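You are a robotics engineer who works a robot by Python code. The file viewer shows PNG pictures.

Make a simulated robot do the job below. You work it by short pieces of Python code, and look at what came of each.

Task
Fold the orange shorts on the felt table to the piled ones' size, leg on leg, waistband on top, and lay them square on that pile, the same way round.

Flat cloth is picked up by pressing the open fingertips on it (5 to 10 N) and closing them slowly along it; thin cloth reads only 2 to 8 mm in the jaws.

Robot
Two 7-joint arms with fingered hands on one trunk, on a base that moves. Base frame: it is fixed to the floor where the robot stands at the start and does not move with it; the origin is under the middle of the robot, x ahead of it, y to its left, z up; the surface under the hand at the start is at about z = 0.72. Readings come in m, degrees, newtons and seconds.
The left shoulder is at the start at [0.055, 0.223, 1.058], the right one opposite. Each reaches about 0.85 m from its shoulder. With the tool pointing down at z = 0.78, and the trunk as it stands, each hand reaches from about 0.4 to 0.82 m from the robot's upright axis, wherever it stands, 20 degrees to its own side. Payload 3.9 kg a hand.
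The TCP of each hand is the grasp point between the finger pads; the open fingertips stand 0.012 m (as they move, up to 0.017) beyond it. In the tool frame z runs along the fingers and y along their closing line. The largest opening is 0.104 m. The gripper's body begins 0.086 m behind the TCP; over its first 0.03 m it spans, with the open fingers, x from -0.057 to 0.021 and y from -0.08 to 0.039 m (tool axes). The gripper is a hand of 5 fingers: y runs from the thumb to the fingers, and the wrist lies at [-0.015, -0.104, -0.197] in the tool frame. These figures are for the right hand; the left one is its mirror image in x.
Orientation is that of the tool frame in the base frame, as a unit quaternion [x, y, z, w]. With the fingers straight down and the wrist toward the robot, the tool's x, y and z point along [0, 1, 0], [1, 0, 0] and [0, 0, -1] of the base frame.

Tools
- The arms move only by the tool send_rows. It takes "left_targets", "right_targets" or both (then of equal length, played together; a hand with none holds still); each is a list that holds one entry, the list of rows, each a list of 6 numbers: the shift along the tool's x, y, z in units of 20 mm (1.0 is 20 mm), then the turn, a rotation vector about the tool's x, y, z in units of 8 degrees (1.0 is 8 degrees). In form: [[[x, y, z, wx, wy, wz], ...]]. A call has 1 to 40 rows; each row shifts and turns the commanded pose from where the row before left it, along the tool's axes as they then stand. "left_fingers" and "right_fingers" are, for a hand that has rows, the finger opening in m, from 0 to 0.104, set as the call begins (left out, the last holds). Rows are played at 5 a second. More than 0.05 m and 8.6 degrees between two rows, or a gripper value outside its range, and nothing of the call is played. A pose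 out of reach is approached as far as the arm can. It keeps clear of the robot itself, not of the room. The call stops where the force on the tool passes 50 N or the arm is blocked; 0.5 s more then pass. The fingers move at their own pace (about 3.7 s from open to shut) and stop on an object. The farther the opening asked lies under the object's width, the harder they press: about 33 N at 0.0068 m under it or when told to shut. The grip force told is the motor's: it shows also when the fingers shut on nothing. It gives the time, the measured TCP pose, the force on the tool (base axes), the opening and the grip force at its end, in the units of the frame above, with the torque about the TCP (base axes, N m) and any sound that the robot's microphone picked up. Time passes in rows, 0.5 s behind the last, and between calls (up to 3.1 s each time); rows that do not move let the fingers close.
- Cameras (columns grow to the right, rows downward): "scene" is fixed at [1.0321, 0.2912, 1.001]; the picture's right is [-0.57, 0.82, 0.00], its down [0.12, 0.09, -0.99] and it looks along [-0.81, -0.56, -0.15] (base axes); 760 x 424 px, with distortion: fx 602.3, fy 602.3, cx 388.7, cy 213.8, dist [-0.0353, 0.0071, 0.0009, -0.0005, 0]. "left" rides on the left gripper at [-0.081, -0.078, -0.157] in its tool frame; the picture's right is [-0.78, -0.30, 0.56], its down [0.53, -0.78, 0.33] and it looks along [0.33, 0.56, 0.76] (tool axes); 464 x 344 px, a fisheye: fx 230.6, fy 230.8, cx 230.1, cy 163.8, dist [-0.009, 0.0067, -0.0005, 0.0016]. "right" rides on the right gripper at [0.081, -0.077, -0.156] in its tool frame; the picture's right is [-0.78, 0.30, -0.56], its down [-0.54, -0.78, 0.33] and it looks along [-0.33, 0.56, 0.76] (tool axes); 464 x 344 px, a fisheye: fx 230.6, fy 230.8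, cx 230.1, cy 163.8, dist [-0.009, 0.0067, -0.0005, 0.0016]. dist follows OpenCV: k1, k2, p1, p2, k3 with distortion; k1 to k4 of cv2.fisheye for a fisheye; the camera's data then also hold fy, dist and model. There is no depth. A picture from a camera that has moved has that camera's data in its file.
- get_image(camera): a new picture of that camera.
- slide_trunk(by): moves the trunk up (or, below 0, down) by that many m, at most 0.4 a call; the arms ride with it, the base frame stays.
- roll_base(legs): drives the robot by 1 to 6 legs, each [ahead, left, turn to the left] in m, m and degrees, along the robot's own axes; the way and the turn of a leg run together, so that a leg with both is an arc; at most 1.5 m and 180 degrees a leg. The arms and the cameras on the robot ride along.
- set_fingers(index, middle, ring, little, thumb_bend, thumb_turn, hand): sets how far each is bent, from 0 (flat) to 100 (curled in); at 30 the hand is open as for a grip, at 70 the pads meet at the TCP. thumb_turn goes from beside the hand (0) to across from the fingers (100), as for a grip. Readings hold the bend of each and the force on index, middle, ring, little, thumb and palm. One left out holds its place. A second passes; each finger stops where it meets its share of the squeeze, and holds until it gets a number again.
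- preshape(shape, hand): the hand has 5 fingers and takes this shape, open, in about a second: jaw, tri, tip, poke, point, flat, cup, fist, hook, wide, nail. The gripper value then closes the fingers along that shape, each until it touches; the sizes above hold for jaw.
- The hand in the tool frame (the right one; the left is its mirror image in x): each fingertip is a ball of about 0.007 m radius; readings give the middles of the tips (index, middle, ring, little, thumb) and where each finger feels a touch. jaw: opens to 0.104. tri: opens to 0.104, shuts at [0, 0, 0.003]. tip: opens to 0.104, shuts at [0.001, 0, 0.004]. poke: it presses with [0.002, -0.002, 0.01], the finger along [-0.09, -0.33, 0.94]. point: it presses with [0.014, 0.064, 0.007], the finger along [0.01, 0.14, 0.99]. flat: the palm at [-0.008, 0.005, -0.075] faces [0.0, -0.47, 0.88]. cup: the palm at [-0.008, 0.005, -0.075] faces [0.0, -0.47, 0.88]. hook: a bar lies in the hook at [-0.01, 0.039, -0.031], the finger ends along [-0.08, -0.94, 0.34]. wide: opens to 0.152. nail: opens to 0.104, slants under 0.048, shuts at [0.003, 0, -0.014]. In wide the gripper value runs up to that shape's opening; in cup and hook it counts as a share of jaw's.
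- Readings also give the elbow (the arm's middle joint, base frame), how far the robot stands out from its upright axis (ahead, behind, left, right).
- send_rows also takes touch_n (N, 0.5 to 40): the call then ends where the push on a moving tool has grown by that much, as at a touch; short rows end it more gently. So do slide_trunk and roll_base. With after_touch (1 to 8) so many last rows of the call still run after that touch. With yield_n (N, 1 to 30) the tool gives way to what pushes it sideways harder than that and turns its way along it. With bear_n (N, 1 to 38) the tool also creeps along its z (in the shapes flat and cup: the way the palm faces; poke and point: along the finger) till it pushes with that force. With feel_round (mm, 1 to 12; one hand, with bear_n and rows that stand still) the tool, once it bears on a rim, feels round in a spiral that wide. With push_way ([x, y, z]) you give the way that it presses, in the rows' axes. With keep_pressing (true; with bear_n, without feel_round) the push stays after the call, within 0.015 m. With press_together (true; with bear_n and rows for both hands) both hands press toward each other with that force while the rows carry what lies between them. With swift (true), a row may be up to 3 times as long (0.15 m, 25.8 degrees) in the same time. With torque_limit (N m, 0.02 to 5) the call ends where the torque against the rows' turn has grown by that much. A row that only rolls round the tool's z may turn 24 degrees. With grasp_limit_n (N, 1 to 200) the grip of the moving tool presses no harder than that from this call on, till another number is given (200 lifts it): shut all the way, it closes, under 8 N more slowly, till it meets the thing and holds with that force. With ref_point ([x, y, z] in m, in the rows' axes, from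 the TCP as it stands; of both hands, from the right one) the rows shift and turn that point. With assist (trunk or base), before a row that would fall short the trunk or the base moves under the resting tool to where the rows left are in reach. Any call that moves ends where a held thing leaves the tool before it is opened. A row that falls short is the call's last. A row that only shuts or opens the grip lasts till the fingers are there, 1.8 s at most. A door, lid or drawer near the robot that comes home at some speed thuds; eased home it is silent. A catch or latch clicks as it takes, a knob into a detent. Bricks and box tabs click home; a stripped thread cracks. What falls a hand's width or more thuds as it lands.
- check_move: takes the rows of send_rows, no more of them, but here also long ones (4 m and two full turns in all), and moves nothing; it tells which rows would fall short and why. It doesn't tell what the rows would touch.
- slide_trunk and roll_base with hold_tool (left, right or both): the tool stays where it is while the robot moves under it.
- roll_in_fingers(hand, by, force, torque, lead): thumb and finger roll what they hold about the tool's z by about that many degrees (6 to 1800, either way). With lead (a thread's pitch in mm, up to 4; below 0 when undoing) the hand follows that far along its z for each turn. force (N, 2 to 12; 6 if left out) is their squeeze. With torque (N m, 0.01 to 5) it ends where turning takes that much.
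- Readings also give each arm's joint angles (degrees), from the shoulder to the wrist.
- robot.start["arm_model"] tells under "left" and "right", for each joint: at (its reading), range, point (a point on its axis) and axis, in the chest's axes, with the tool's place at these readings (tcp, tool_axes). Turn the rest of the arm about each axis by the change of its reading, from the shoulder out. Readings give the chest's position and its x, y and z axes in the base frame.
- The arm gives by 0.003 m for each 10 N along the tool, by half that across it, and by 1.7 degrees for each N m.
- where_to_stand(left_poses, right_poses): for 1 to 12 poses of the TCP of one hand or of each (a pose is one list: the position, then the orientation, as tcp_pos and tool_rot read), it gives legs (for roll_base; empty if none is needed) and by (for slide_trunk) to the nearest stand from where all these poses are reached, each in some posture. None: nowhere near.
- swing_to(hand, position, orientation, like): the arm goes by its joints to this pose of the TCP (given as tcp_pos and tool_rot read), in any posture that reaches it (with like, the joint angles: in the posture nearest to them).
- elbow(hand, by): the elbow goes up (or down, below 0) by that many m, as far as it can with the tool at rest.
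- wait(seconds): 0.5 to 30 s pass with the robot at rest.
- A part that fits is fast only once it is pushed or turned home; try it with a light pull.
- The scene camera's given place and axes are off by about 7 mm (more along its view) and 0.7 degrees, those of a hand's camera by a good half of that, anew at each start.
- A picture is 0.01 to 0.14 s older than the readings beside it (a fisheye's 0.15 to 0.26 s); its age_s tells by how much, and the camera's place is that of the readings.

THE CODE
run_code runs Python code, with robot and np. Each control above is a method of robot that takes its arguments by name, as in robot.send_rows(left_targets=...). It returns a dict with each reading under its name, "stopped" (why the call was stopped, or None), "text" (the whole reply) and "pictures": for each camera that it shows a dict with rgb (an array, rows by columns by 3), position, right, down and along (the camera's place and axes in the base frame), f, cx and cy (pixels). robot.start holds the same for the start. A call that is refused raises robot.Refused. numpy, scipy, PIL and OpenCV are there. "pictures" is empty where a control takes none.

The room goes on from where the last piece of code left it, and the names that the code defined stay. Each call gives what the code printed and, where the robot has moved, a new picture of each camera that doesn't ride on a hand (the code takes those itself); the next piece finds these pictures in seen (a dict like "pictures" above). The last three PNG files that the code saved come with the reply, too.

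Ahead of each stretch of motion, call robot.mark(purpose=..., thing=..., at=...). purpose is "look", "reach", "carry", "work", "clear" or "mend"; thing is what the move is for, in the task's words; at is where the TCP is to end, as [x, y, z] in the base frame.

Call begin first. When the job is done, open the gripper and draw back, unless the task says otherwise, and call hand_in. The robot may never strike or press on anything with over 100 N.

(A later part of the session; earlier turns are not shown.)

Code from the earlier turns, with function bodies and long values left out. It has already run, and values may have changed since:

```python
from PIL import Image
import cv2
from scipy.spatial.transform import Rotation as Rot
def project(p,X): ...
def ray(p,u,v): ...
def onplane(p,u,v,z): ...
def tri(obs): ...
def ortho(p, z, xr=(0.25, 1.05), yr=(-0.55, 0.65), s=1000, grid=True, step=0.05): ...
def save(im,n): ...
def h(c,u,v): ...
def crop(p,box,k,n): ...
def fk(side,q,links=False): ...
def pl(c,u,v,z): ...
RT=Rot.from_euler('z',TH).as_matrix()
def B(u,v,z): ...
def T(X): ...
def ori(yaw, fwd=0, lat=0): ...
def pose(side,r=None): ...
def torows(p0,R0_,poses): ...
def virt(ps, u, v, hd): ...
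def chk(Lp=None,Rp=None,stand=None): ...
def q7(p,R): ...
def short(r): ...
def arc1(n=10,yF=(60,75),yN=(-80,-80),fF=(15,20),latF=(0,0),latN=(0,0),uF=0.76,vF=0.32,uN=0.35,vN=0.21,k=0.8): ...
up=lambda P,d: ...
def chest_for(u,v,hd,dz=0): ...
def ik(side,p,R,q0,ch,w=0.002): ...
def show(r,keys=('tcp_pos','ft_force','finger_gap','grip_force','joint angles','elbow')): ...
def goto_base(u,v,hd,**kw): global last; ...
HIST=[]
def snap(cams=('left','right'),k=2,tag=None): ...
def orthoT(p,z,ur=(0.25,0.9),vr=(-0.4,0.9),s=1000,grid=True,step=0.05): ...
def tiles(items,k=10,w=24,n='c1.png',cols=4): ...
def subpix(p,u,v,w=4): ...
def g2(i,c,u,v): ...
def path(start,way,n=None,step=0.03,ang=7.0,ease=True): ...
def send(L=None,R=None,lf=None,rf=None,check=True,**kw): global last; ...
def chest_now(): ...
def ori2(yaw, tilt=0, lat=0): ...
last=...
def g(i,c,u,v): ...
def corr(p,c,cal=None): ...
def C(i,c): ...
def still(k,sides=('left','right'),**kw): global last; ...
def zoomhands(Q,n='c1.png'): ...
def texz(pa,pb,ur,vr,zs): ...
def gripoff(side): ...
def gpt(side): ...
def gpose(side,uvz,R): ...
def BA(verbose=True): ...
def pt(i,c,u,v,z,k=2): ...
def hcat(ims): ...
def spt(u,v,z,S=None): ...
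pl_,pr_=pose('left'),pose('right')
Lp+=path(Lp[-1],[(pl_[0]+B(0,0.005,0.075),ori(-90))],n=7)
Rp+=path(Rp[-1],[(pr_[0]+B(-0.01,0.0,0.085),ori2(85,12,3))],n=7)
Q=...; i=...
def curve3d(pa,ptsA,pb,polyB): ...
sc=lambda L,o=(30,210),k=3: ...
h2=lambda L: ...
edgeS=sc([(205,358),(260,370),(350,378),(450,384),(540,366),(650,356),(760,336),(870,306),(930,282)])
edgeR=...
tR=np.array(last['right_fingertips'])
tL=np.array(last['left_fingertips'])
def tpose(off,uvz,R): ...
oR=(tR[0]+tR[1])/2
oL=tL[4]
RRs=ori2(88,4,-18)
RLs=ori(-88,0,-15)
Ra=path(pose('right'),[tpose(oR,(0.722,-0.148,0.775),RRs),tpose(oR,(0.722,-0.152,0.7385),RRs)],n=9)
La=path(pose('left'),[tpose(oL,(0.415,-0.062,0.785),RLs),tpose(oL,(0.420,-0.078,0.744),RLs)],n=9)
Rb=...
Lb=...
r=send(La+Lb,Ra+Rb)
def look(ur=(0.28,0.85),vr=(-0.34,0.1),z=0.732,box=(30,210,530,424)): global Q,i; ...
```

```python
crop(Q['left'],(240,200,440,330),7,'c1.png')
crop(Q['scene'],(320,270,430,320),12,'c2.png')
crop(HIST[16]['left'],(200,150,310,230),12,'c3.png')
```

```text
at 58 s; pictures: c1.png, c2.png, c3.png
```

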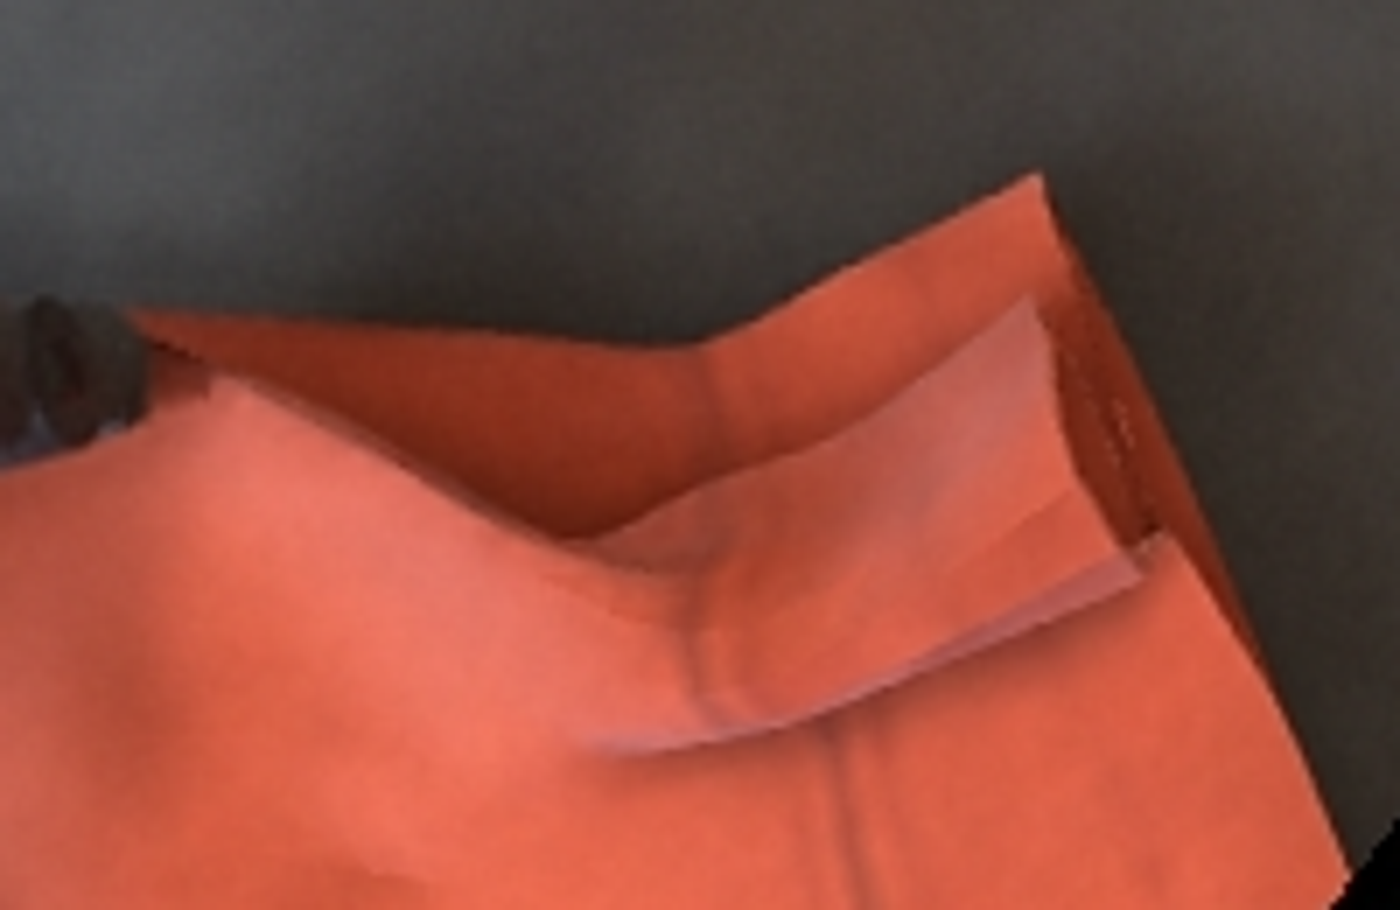

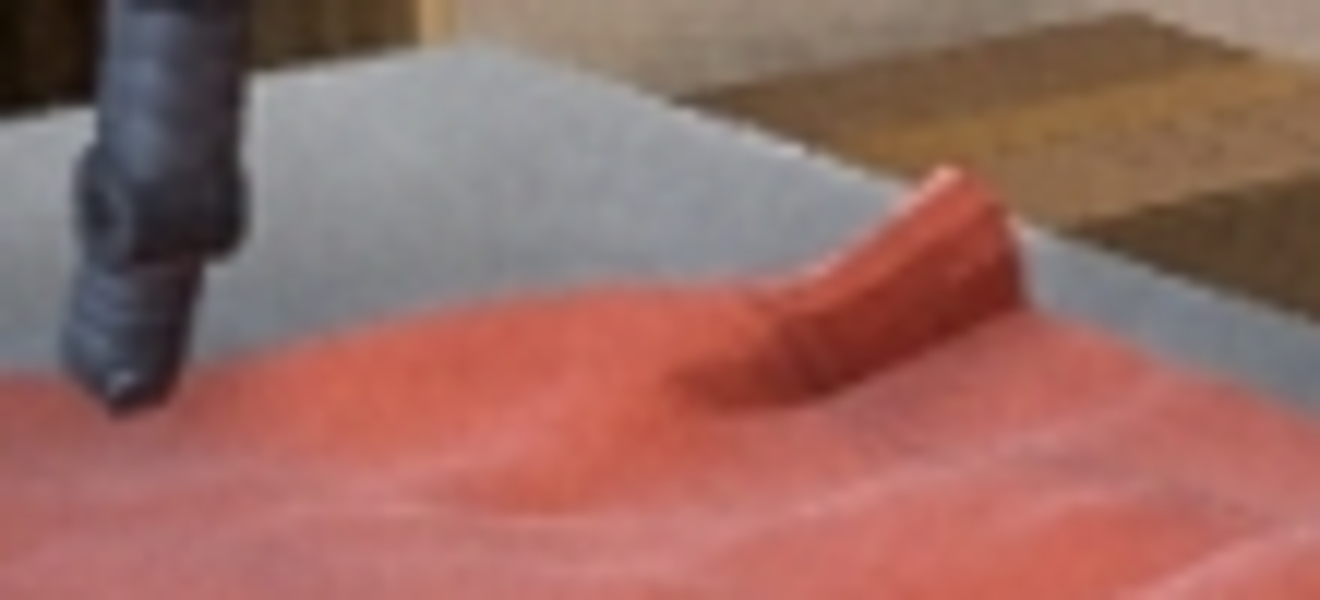

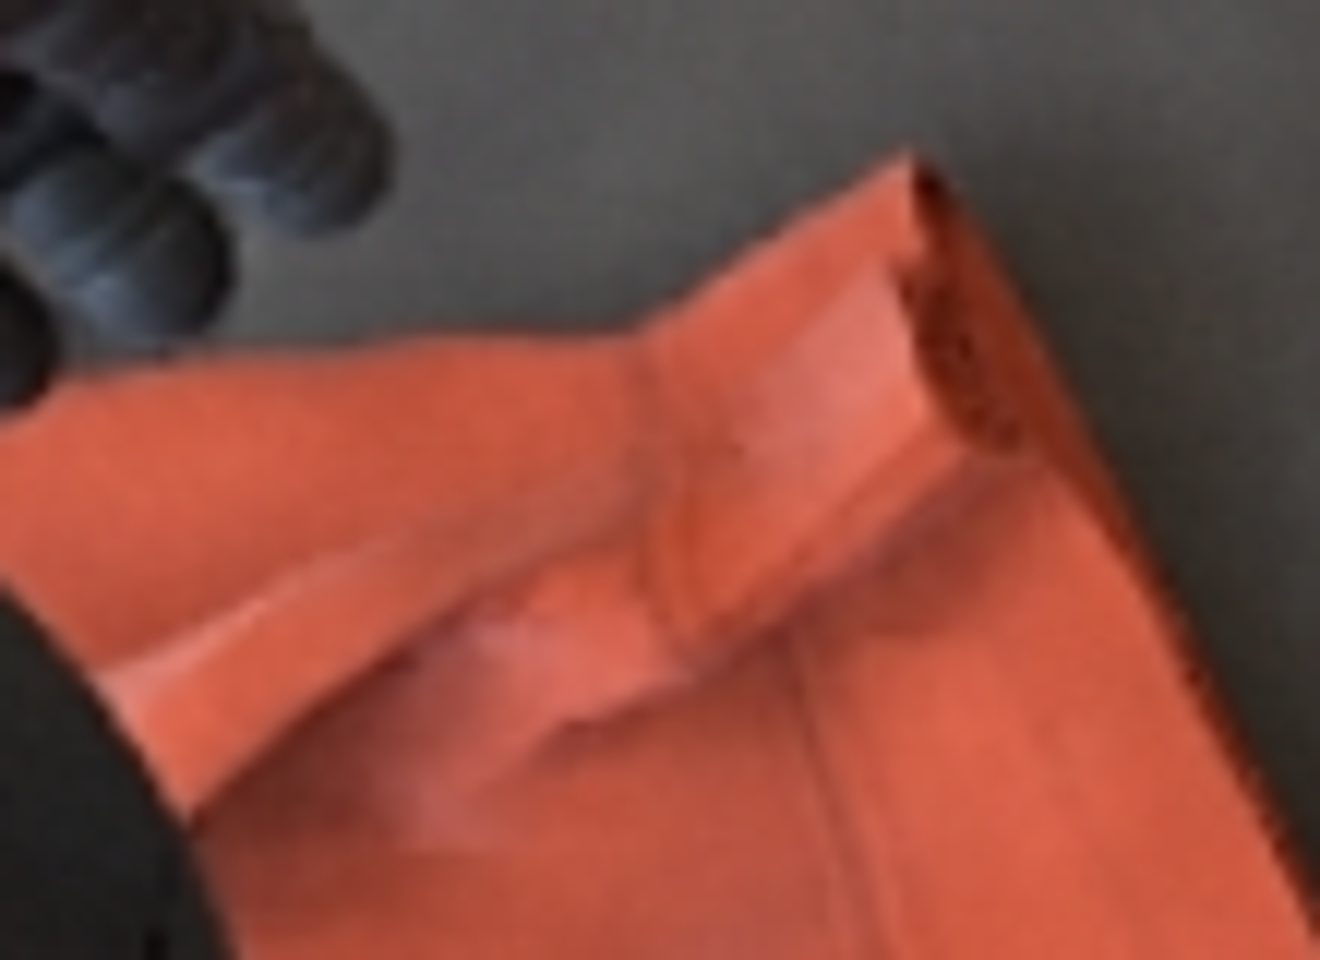

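```python
La=path(pose('left'),[tpose(oL,(0.410,-0.186,0.757),RLs),tpose(oL,(0.365,-0.115,0.785),RLs),tpose(oL,(0.336,-0.078,0.762),RLs),tpose(oL,(0.334,-0.088,0.7435),RLs)],n=10)
Lb=path(La[-1],[tpose(oL,(0.334,-0.125,0.741),RLs),tpose(oL,(0.334,-0.168,0.739),RLs)],n=12)
Lc=path(Lb[-1],[tpose(oL,(0.336,-0.176,0.755),RLs),tpose(oL,(0.345,-0.16,0.80),ori(-80,0,-10))],n=5,ease=False)
Lp=La+Lb+Lc
Ra=path(pose('right'),[tpose(oR,(0.750,-0.297,0.738),RRs),tpose(oR,(0.745,-0.305,0.765),RRs),(B(0.69,-0.30,0.83),ori2(70,5,-8)),(B(0.60,-0.27,0.87),ori(45,10))],n=len(Lp))
robot.mark(purpose='mend',thing='orange shorts: stroke the pleat out of the waistband',at=[float(x) for x in Lb[-1][0]])
r=send(Lp,Ra)
if r: look()
```

```text
t 64.2 stopped None base [0.0635, -0.0451, -15.7] chest [0.0796, -0.0516, 1.0645]
left uvz [ 0.3519 -0.2039  0.8116] {'tcp_pos': [0.2821, -0.293, 0.8116], 'ft_force': [-0.2, 0.4, 0.1], 'finger_gap': 0.0768, 'grip_force': 0.2, 'joint angles': [57.1, 3.9, -71.4, 120.6, 42.7, -75.1, 18.5], 'elbow': [0.418, 0.09, 0.844]}
right uvz [ 0.5993 -0.2703  0.8699] {'tcp_pos': [0.5016, -0.425, 0.8699], 'ft_force': [0.2, -0.3, 0.2], 'finger_gap': 0.0718, 'grip_force': 0.1, 'joint angles': [74.7, 66.2, -60.9, 111.9, 78.7, -55.5, -3.4], 'elbow': [0.11, -0.594, 1.007]}
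snap 18
at 64 s; pictures: scene, c2.png, c3.png, c1.png
```

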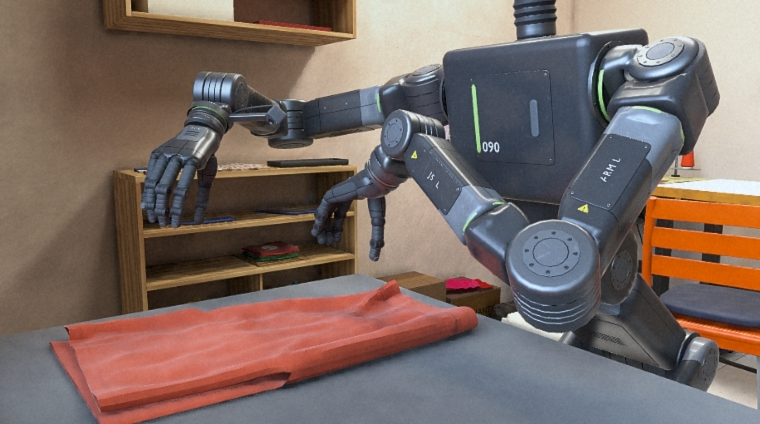

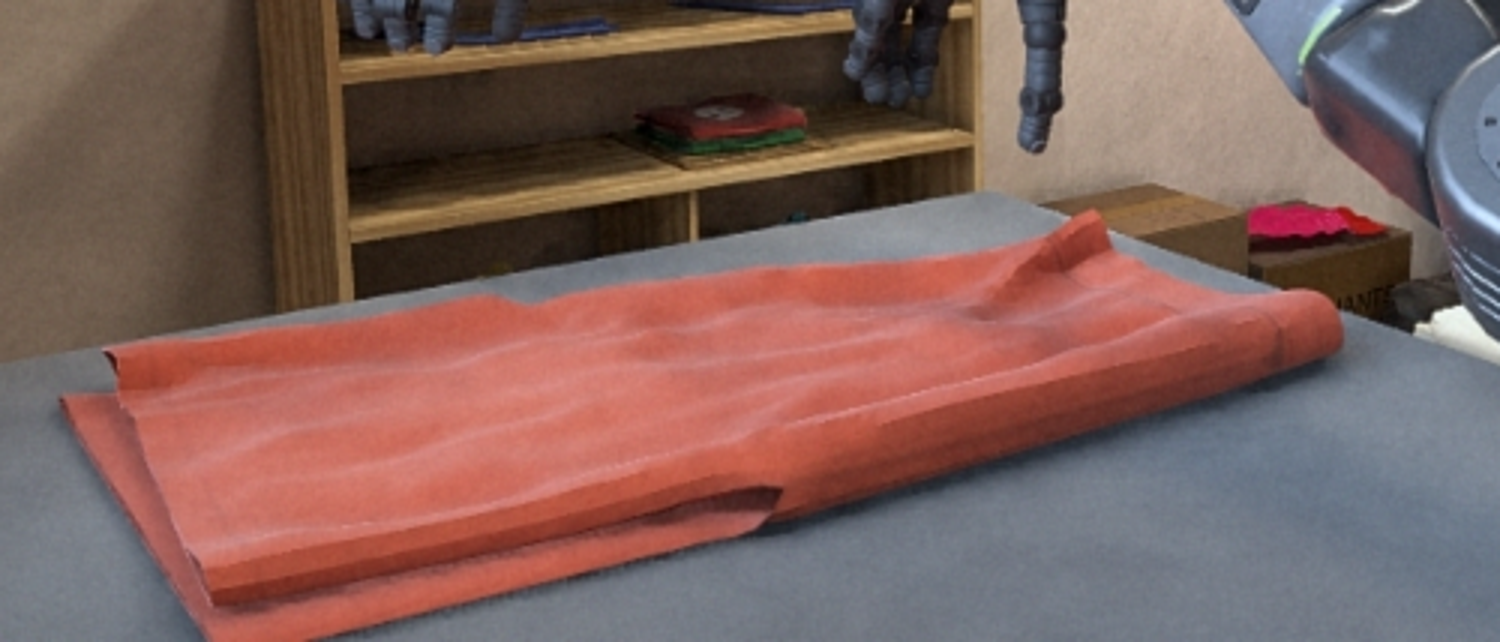

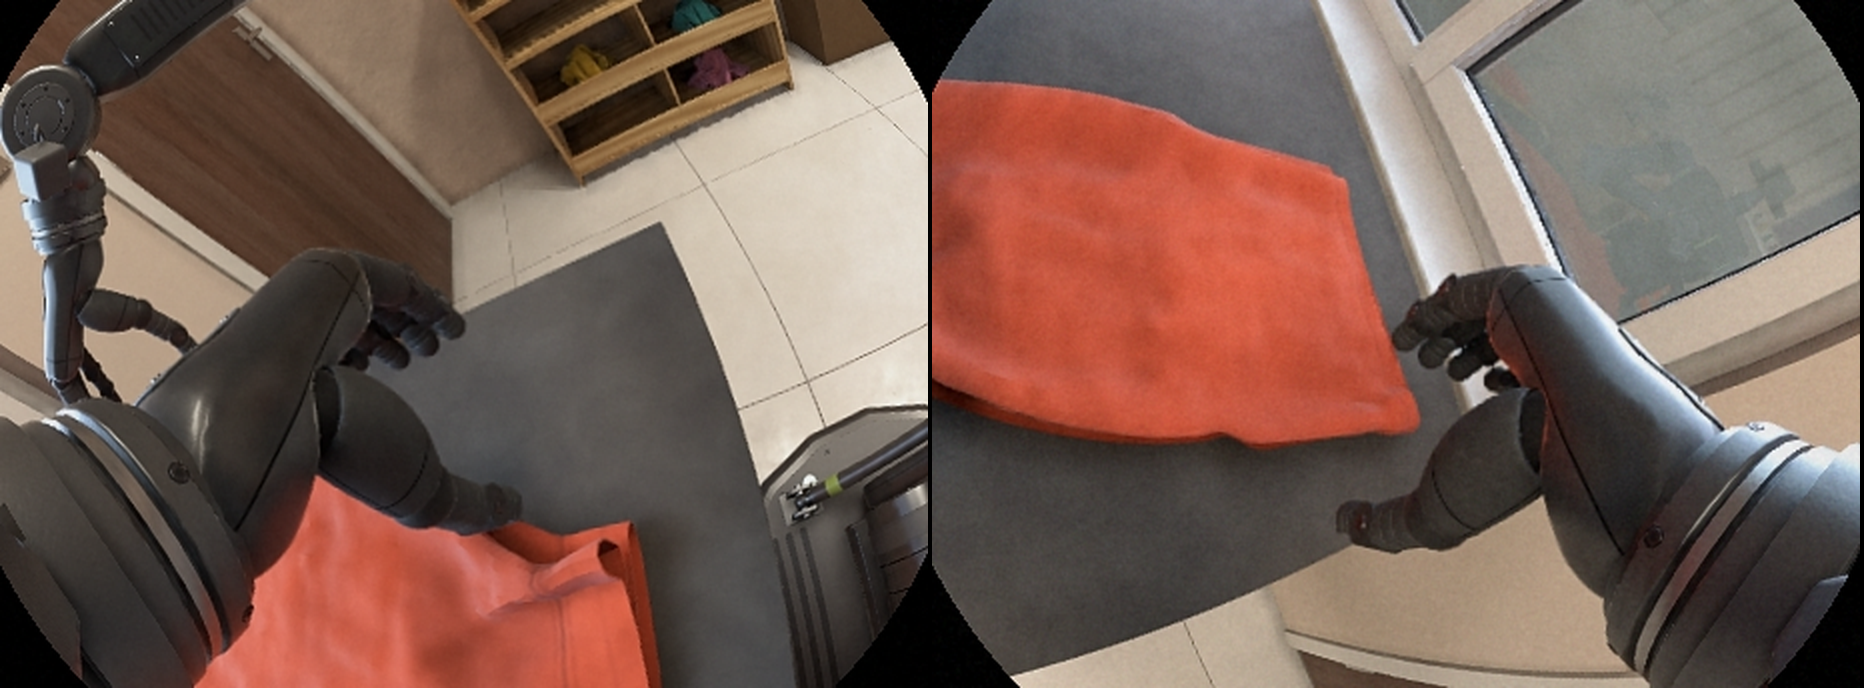

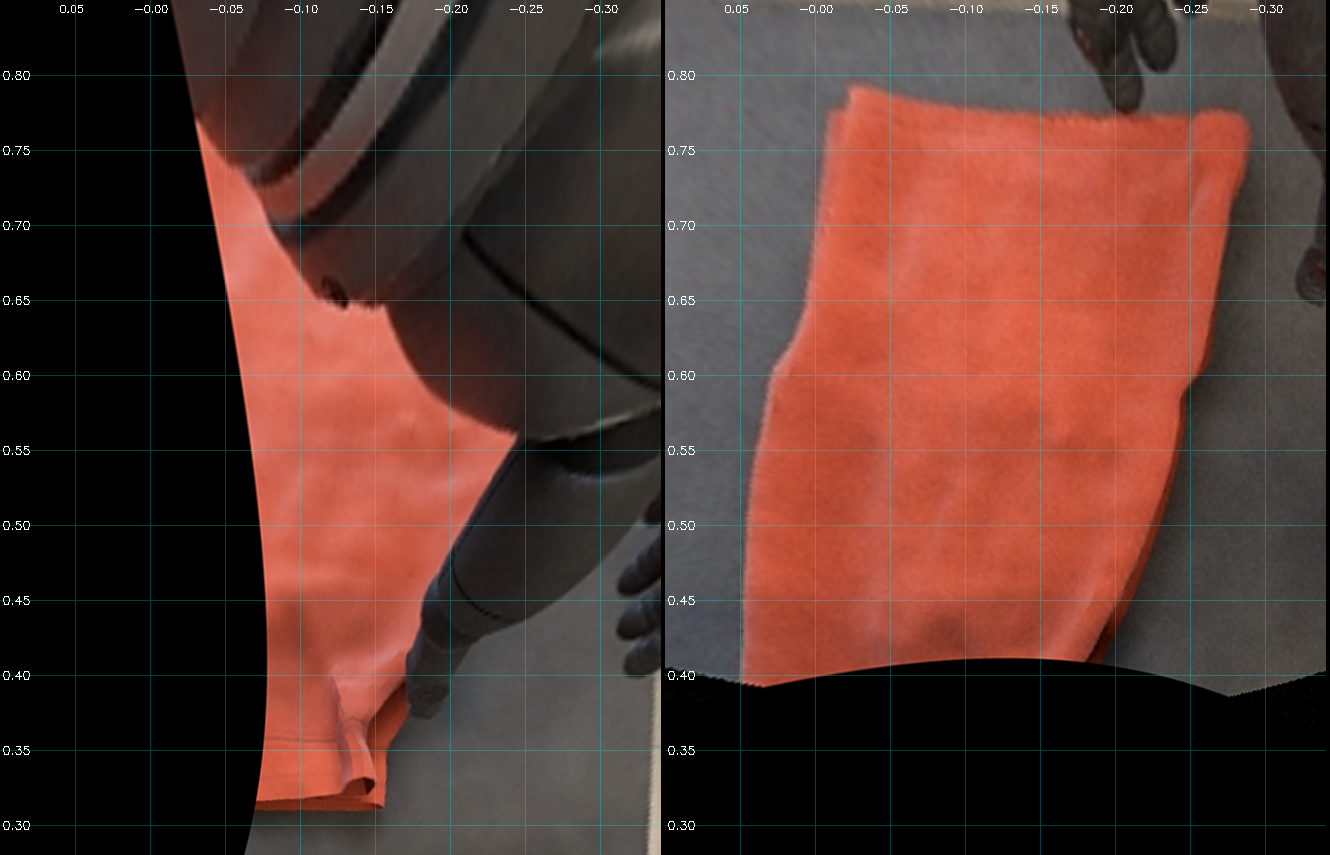

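```python
save(hcat([np.array(Image.fromarray(Q['left']['rgb']).crop((230,240,340,344)).resize((880,832),Image.BICUBIC)),np.array(Image.fromarray(Q['scene']['rgb']).crop((340,265,430,330)).resize((900,650),Image.BICUBIC))]),'c1.png')
crop(HIST[10]['right'],(90,0,240,70),10,'c2.png')
save(hcat([orthoT(C(0,'left'),0.755,(0.28,0.66),(0.42,0.82),1800,step=0.02),orthoT(C(1,'left'),0.755,(0.28,0.66),(0.42,0.82),1800,step=0.02)]),'c3.png')
```

```text
at 64 s; pictures: c1.png, c2.png, c3.png
```

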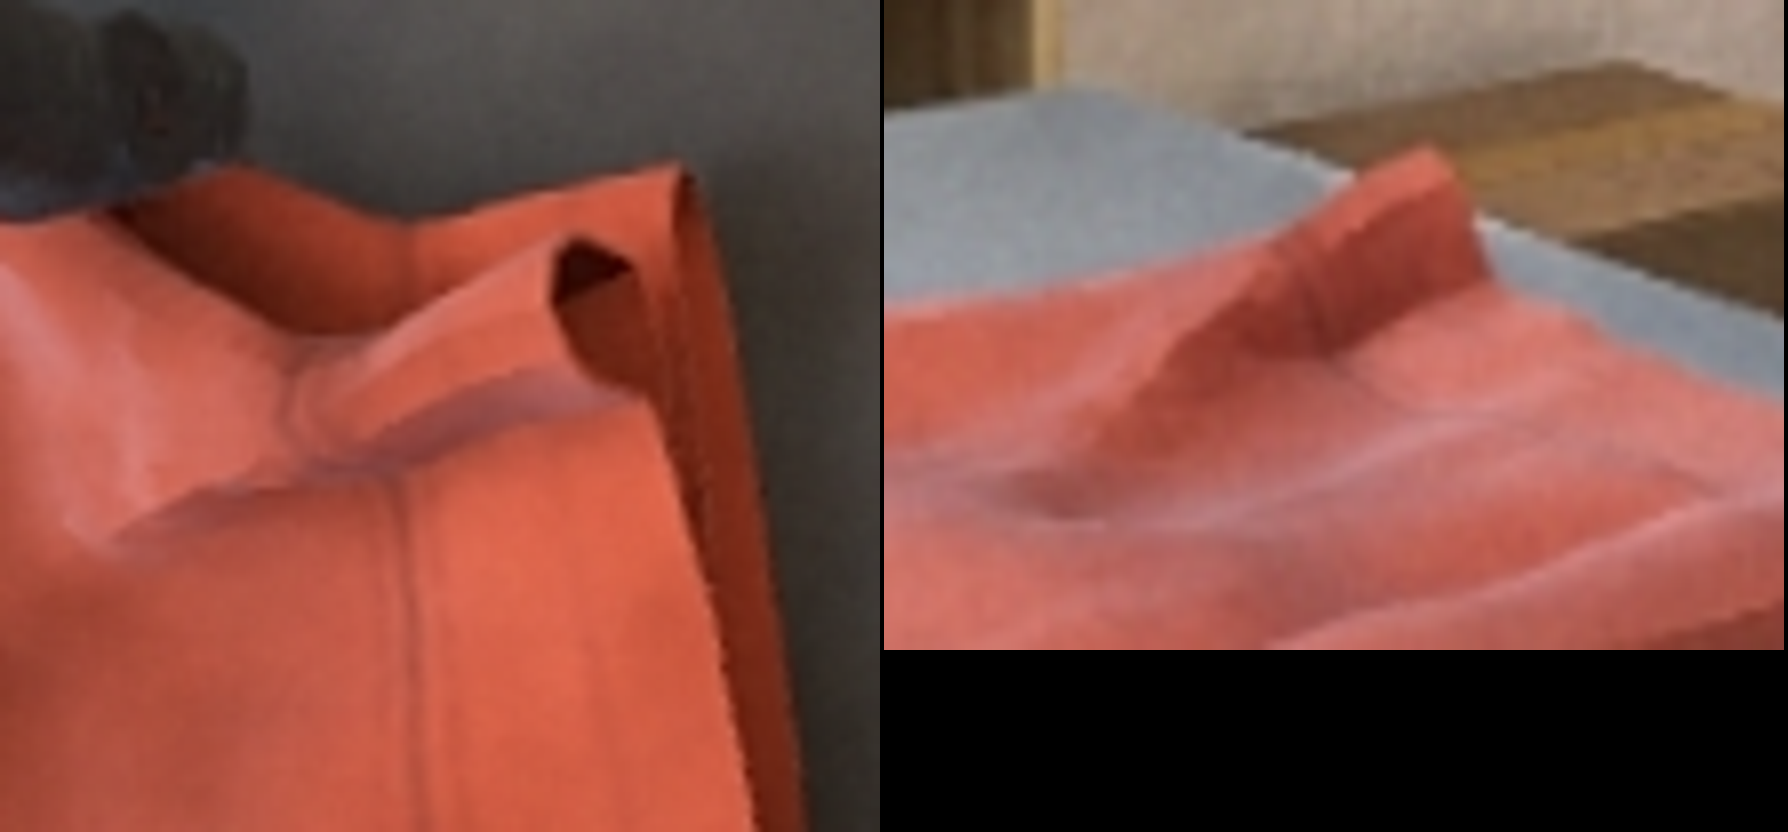

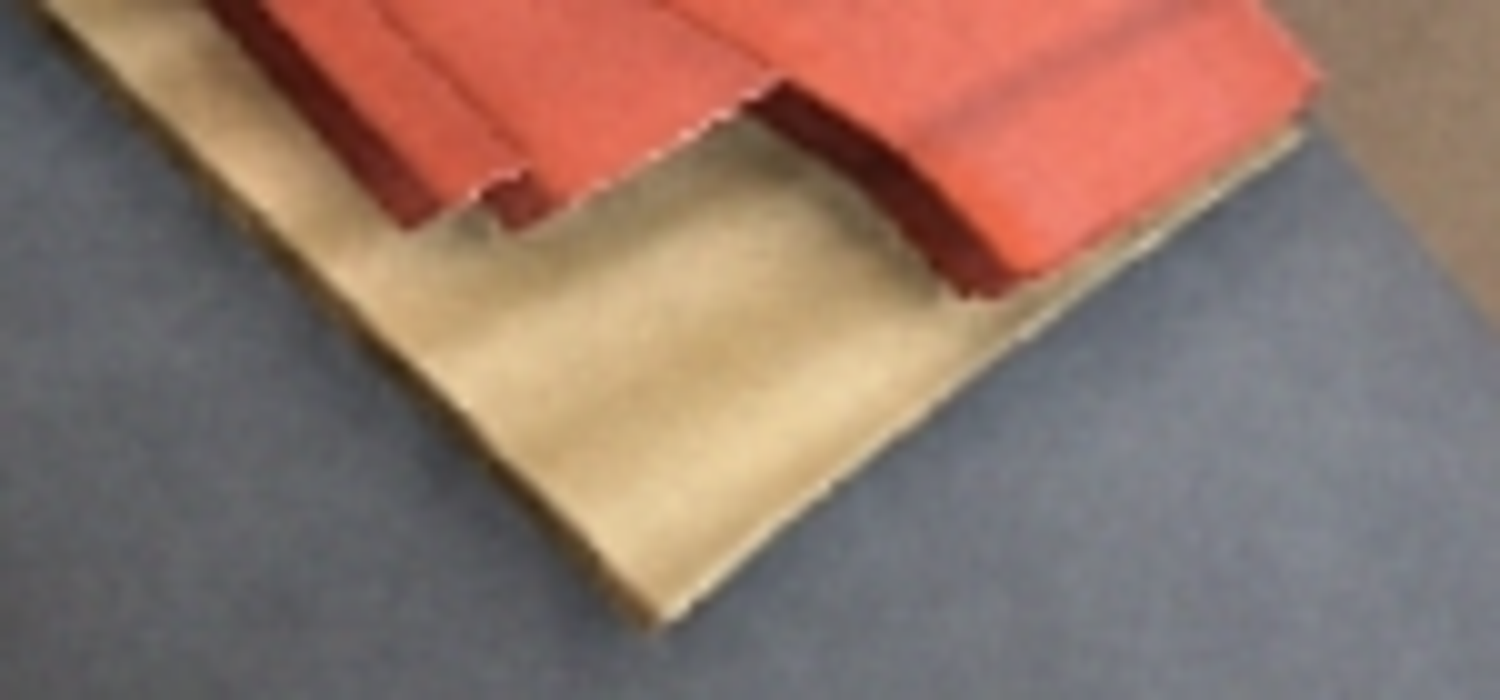

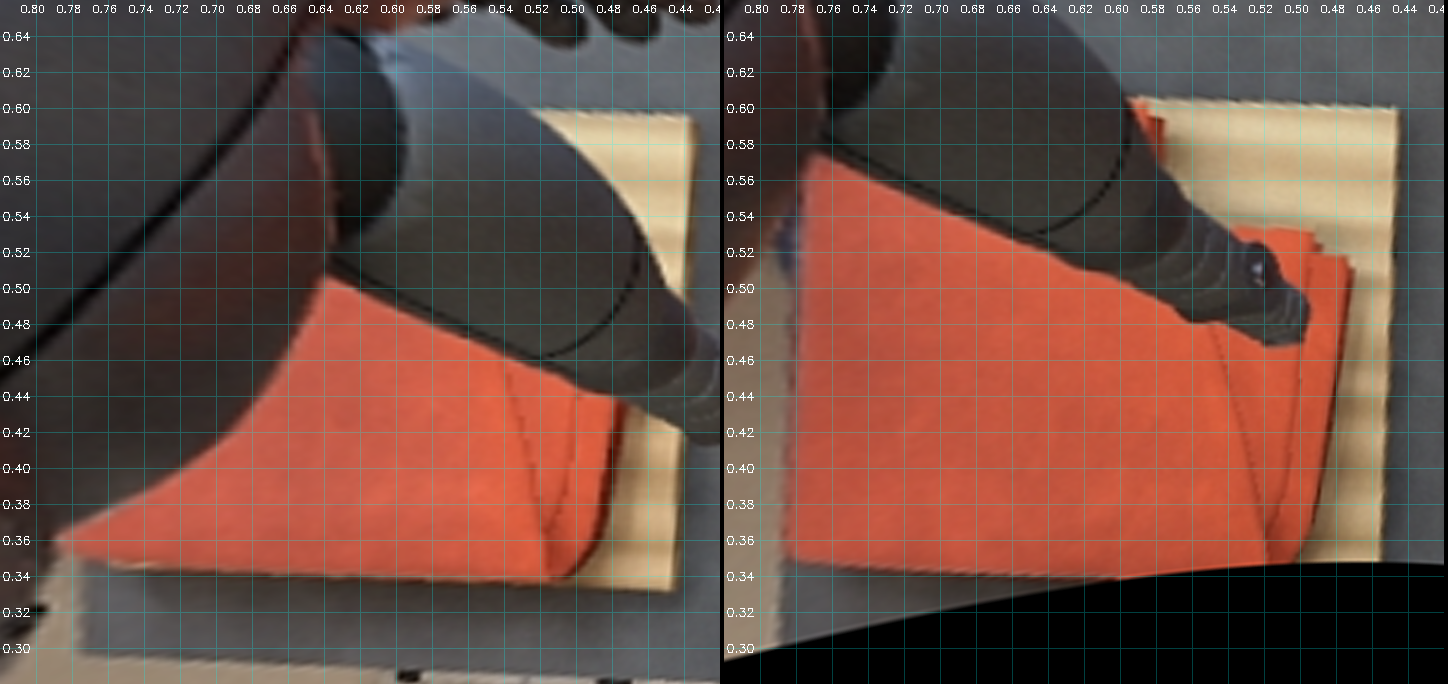

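```python
print('pile waist right',T(tri([(C(10,'right'),192.0,27.0),(C(1,'left'),217.5,210.8)])[0]))
print('pile hem upper',T(tri([(C(10,'right'),145.0,20.3),(C(1,'left'),264.2,240.7)])[0]),'lower',T(tri([(C(10,'right'),133.3,20.3),(C(1,'left'),275,246.7)])[0]))
def ori3(yaw,pitch,roll=0):
    # pitch about the tool's x: fingers lean toward the tool's heading; roll about table u
    return RT@Rot.from_euler('x',roll,degrees=True).as_matrix()@RT.T@ori(yaw)@Rot.from_euler('x',-pitch,degrees=True).as_matrix()
print((RT.T@ori3(22,30)).round(2))
oT={'right':np.array([0.0004,-0.034,0.0025]),'left':np.array([-0.0004,-0.034,0.0025])}
def f2paths(bu,pitch=30,toe=22):
    RL2,RR2=ori3(-toe,pitch),ori3(toe,pitch)
    Lw=[(B(0.27,-0.06,0.80),ori3(-50,15)),tpose(oT['left'],(0.285,0.008,0.74),RL2),tpose(oT['left'],(0.345,0.008,0.728),RL2),(B(0.43,0.0,0.83),RL2),(B(0.52,0.0,0.91),RL2)]
    Rw=[(B(0.36,-0.24,0.82),ori3(30,25)),tpose(oT['right'],(0.285,-0.130,0.74),RR2),tpose(oT['right'],(0.335,-0.130,0.728),RR2),(B(0.43,-0.125,0.83),RR2),(B(0.52,-0.125,0.91),RR2)]
    return Lw,Rw
for bu in (-0.10,-0.07,-0.04):
    print(bu,short(chk(*f2paths(bu),stand=(bu,-0.06,0))))
```

```text
pile waist right [0.60381746 0.58672363 0.75176895]
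pile hem upper [0.53105833 0.49615538 0.74649518] lower [0.51704059 0.47864445 0.74235161]
[[-0.37  0.8   0.46]
 [ 0.93  0.32  0.19]
 [ 0.    0.5  -0.87]]
-0.1 every row is in reach
-0.07 every row is in reach
-0.04 left hand would fall short: row 1, 2, 3 (row 1: joint 4 at its end (1 is at the shoulder); short by 0.035 m and 6.0 degrees; another posture of the arm reaches the last pose; with assist the robot looks for a place from which the rows are in reach) | right hand would fall short: row 1, 2, 3 (row 1: joint 4 at its end (1 is at the shoulder); short by 0.004 m and 1.0 degrees; another posture of the arm reaches the last pose; with assist the robot looks for a place from which the rows are in reach)
at 64 s; pictures: scene
```

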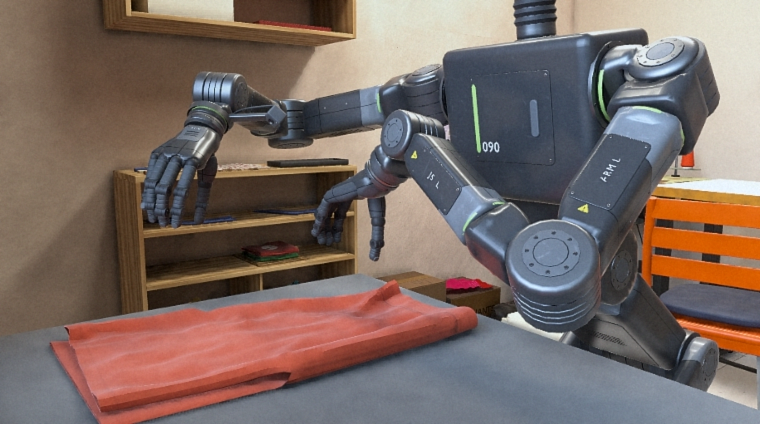

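```python
robot.mark(purpose='reach',thing='orange shorts, waistband',at=[float(x) for x in B(0.34,-0.13,0.74)])
r=goto_base(-0.075,-0.06,0); show(r)
RL2,RR2=ori3(-22,30),ori3(22,30)
Lw=[(B(0.25,-0.08,0.80),ori3(-50,15)),tpose(oT['left'],(0.280,0.010,0.742),RL2)]
Rw=[(B(0.38,-0.24,0.83),ori3(32,22)),tpose(oT['right'],(0.280,-0.132,0.742),RR2)]
Lp=path(pose('left'),Lw,n=16); Rp=path(pose('right'),Rw,n=16)
print(np.array([T(p[0]) for p in Lp]).round(3)[::3]); print(np.array([T(p[0]) for p in Rp]).round(3)[::3])
r=send(Lp,Rp,lf=0.05,rf=0.05)
if r: look(ur=(0.24,0.6),vr=(-0.26,0.1))
```

```text
leg [-0.149 -0.033  0.   ]
t 66.3 stopped None base [-0.0849, -0.0377, -15.5] chest [-0.0731, -0.0431, 1.0645]
left uvz [ 0.2024 -0.2379  0.8111] {'tcp_pos': [0.129, -0.2845, 0.8111], 'ft_force': [-0.2, 0.4, 0.2], 'finger_gap': 0.0768, 'grip_force': 0.0, 'joint angles': [57.0, 4.0, -71.5, 120.6, 42.6, -75.1, 18.5], 'elbow': [0.264, 0.099, 0.844]}
right uvz [ 0.4504 -0.304   0.8697] {'tcp_pos': [0.3491, -0.4164, 0.8697], 'ft_force': [0.2, -0.3, 0.3], 'finger_gap': 0.0718, 'grip_force': 0.1, 'joint angles': [74.7, 66.1, -60.9, 111.8, 78.8, -55.6, -3.5], 'elbow': [-0.043, -0.586, 1.007]}
[[ 0.205 -0.229  0.811]
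 [ 0.22  -0.168  0.81 ]
 [ 0.238 -0.109  0.805]
 [ 0.26  -0.061  0.794]
 [ 0.286 -0.024  0.776]
 [ 0.306 -0.     0.761]]
[[ 0.445 -0.3    0.867]
 [ 0.41  -0.269  0.848]
 [ 0.375 -0.234  0.827]
 [ 0.347 -0.195  0.804]
 [ 0.323 -0.153  0.779]
 [ 0.306 -0.122  0.761]]
NOT SENT: left hand would fall short: row 10, 12 (row 10: joint 4 at its end (1 is at the shoulder); short by 0.009 m and 3.0 degrees; another posture of the arm reaches the last pose; with assist the robot looks for a place from which the rows are in reach)
at 66 s; pictures: scene
```

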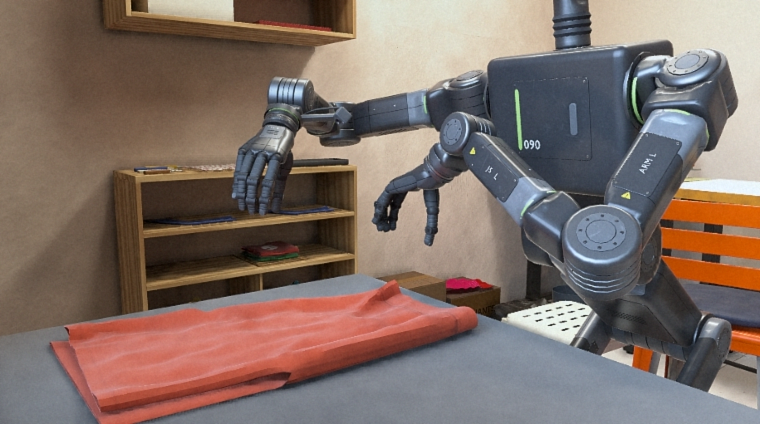

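```python
Lw=[(B(0.28,-0.085,0.805),ori3(-50,15)),tpose(oT['left'],(0.284,0.010,0.742),RL2)]
Rw=[(B(0.38,-0.24,0.83),ori3(32,22)),tpose(oT['right'],(0.284,-0.132,0.742),RR2)]
Lp=path(pose('left'),Lw,n=16); Rp=path(pose('right'),Rw,n=16)
r=send(Lp,Rp,lf=0.05,rf=0.05)
if r: look(ur=(0.24,0.6),vr=(-0.26,0.1))
```

```text
t 70.8 stopped None base [-0.0849, -0.0377, -15.5] chest [-0.0743, -0.0408, 1.0649]
left uvz [ 3.105e-01 -2.000e-04  7.608e-01] {'tcp_pos': [0.2984, -0.0858, 0.7608], 'ft_force': [0.2, 1.6, -0.2], 'finger_gap': 0.0486, 'grip_force': 0.0, 'joint angles': [18.7, 39.2, -55.7, 140.0, -19.4, -62.6, 53.1], 'elbow': [0.131, 0.335, 0.801]}
right uvz [ 0.3098 -0.1222  0.7613] {'tcp_pos': [0.2641, -0.2029, 0.7613], 'ft_force': [0.6, -0.2, 0.9], 'finger_gap': 0.0498, 'grip_force': 0.1, 'joint angles': [28.1, 44.0, -66.3, 140.5, -22.3, -66.2, 62.9], 'elbow': [-0.07, -0.497, 0.827]}
snap 19
at 71 s; pictures: scene, c2.png, c3.png, c1.png
```

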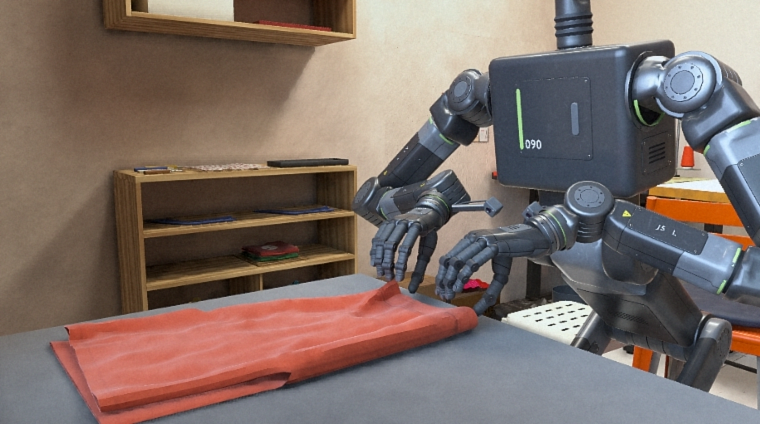

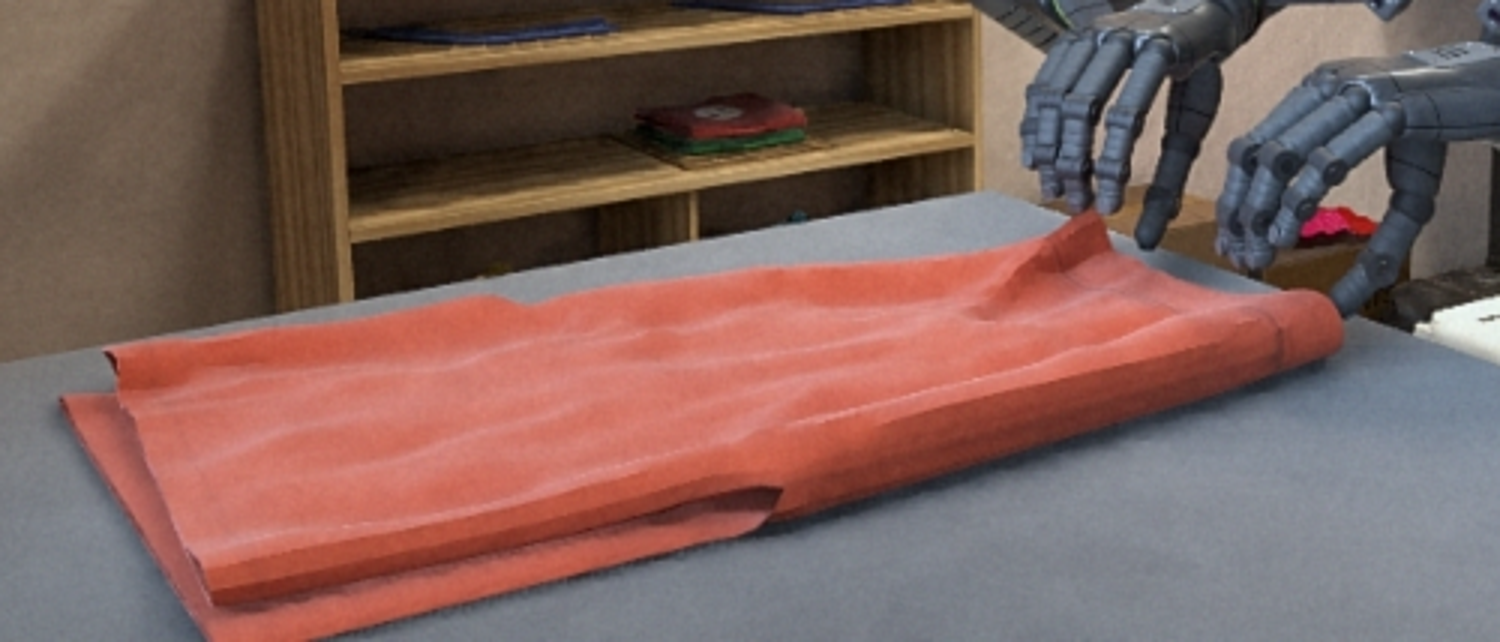

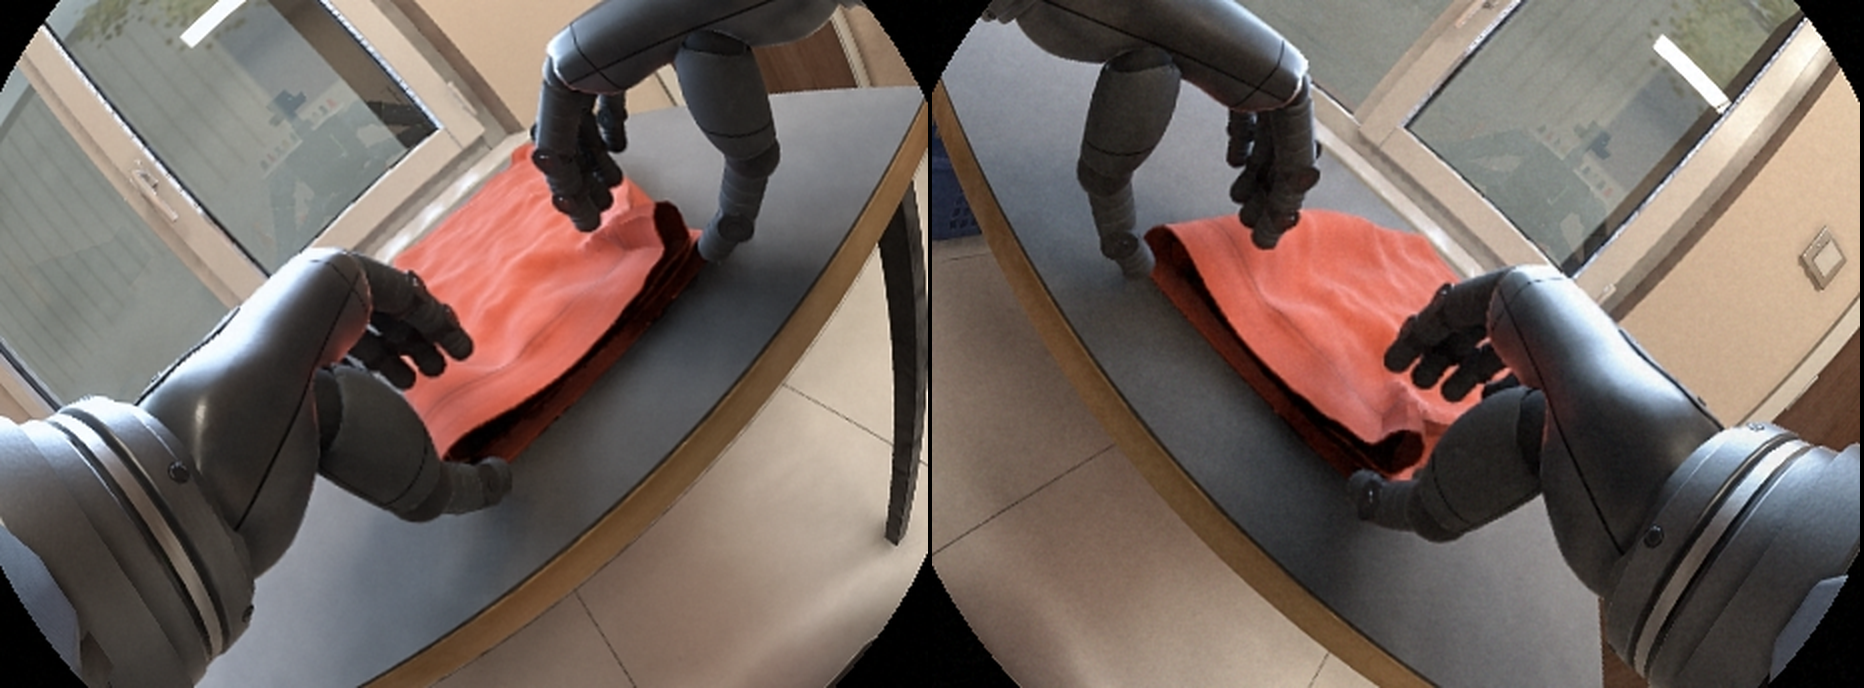

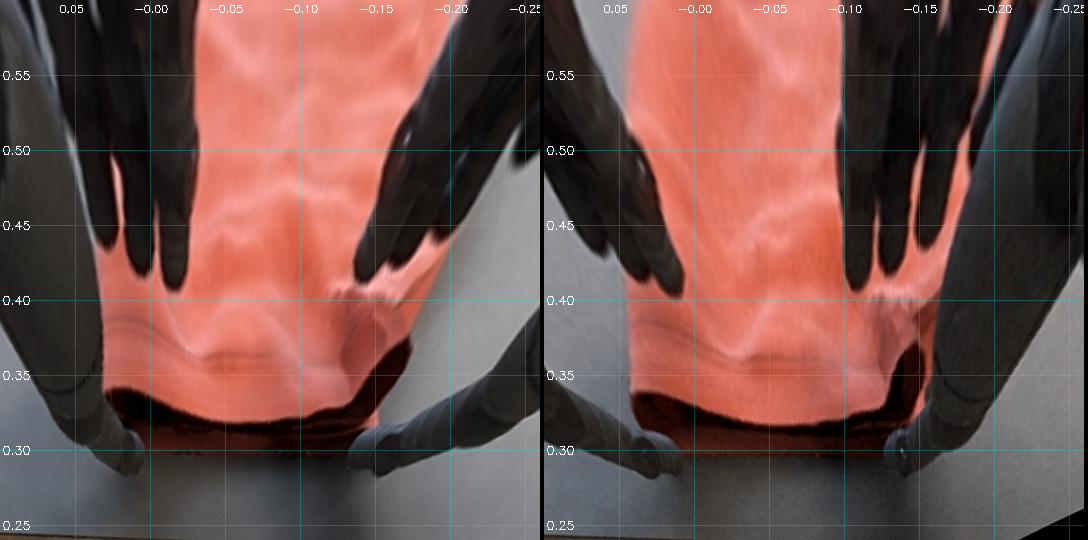

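```python
def front(p,u,vr=(-0.19,0.07),zr=(0.705,0.785),s=5000,gam=0.5):
    vs=np.arange(vr[1],vr[0],-1/s); zs=np.arange(zr[1],zr[0],-1/s); V,Z_=np.meshgrid(vs,zs)
    X=np.stack([np.full_like(V,u),V,Z_],-1)@RT.T; uv=project(p,X).astype(np.float32)
    im=cv2.remap(np.ascontiguousarray(p['rgb']),uv[...,0],uv[...,1],cv2.INTER_CUBIC)
    im=(255*(im/255.)**gam).astype(np.uint8); ov=im.copy()
    for z in np.arange(np.ceil(zr[0]*100)/100,zr[1],0.01):
        r_=int((zr[1]-z)*s); cv2.line(ov,(0,r_),(im.shape[1],r_),(0,255,255),1); cv2.putText(im,f'{z:.2f}',(2,r_),0,0.4,(255,255,255),1)
    for v in np.arange(np.ceil(vr[0]*50)/50,vr[1],0.02):
        c_=int((vr[1]-v)*s); cv2.line(ov,(c_,0),(c_,im.shape[0]),(0,255,255),1); cv2.putText(im,f'{v:.2f}',(c_-15,12),0,0.4,(255,255,255),1)
    return cv2.addWeighted(ov,0.15,im,0.85,0)
def avg(c,n=6):
    ps=[robot.get_image(camera=c)['pictures'][c] for _ in range(n)]; p=dict(ps[-1]); p['rgb']=np.mean([q['rgb'] for q in ps],0).astype(np.uint8); return corr(p,c)
save(np.vstack([front(C(i,'left'),0.312),front(C(i,'right'),0.312)]),'c1.png')
```

```text
at 71 s; pictures: c1.png
```

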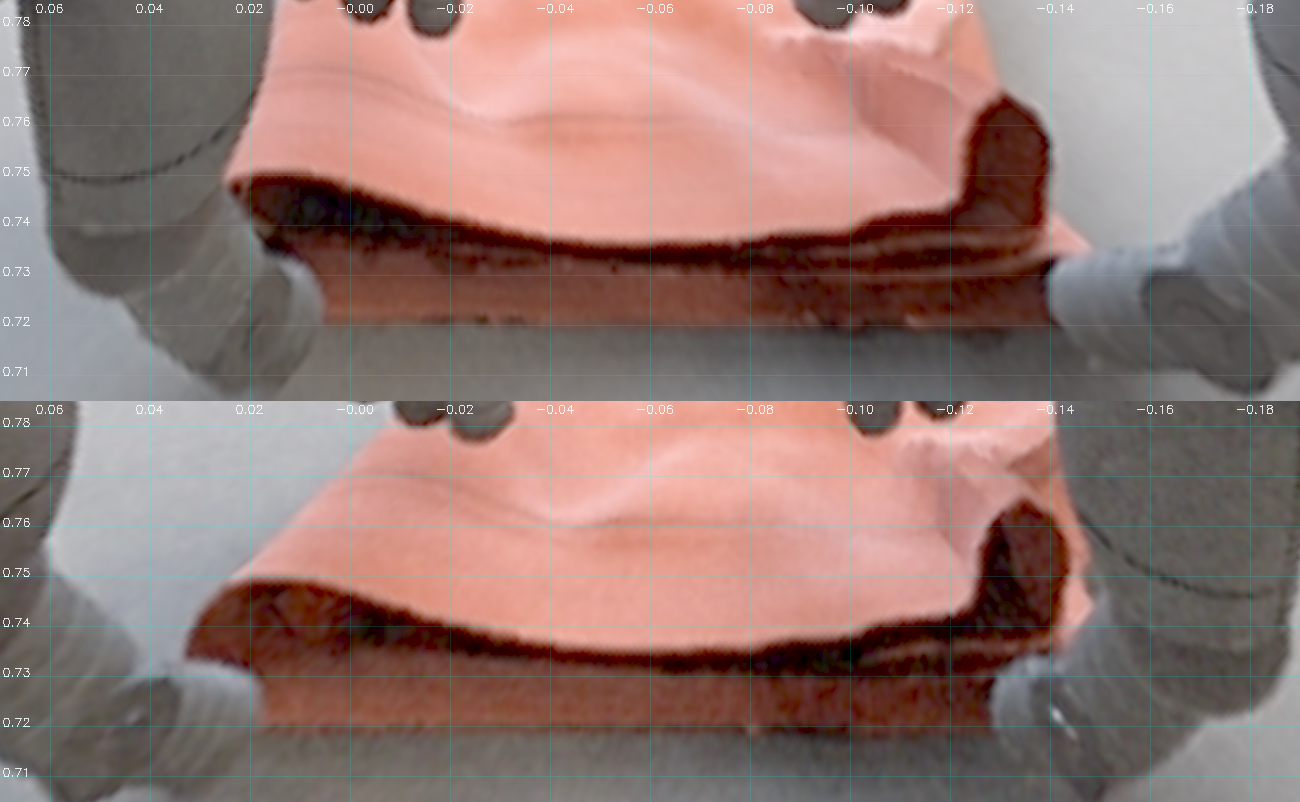

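```python
AL,AR=avg('left',8),avg('right',8)
def stretch(im,hi=110,g_=0.7): return (255*np.clip(im.astype(float)/hi,0,1)**g_).astype(np.uint8)
def red(p,hi=110):
    q=dict(p); r_=stretch(p['rgb'][...,:1],hi); q['rgb']=np.repeat(r_,3,2); return q
save(np.vstack([front(red(AL),0.312,gam=1),front(red(AR),0.312,gam=1)]),'c1.png')
```

```text
at 71 s; pictures: c1.png
```

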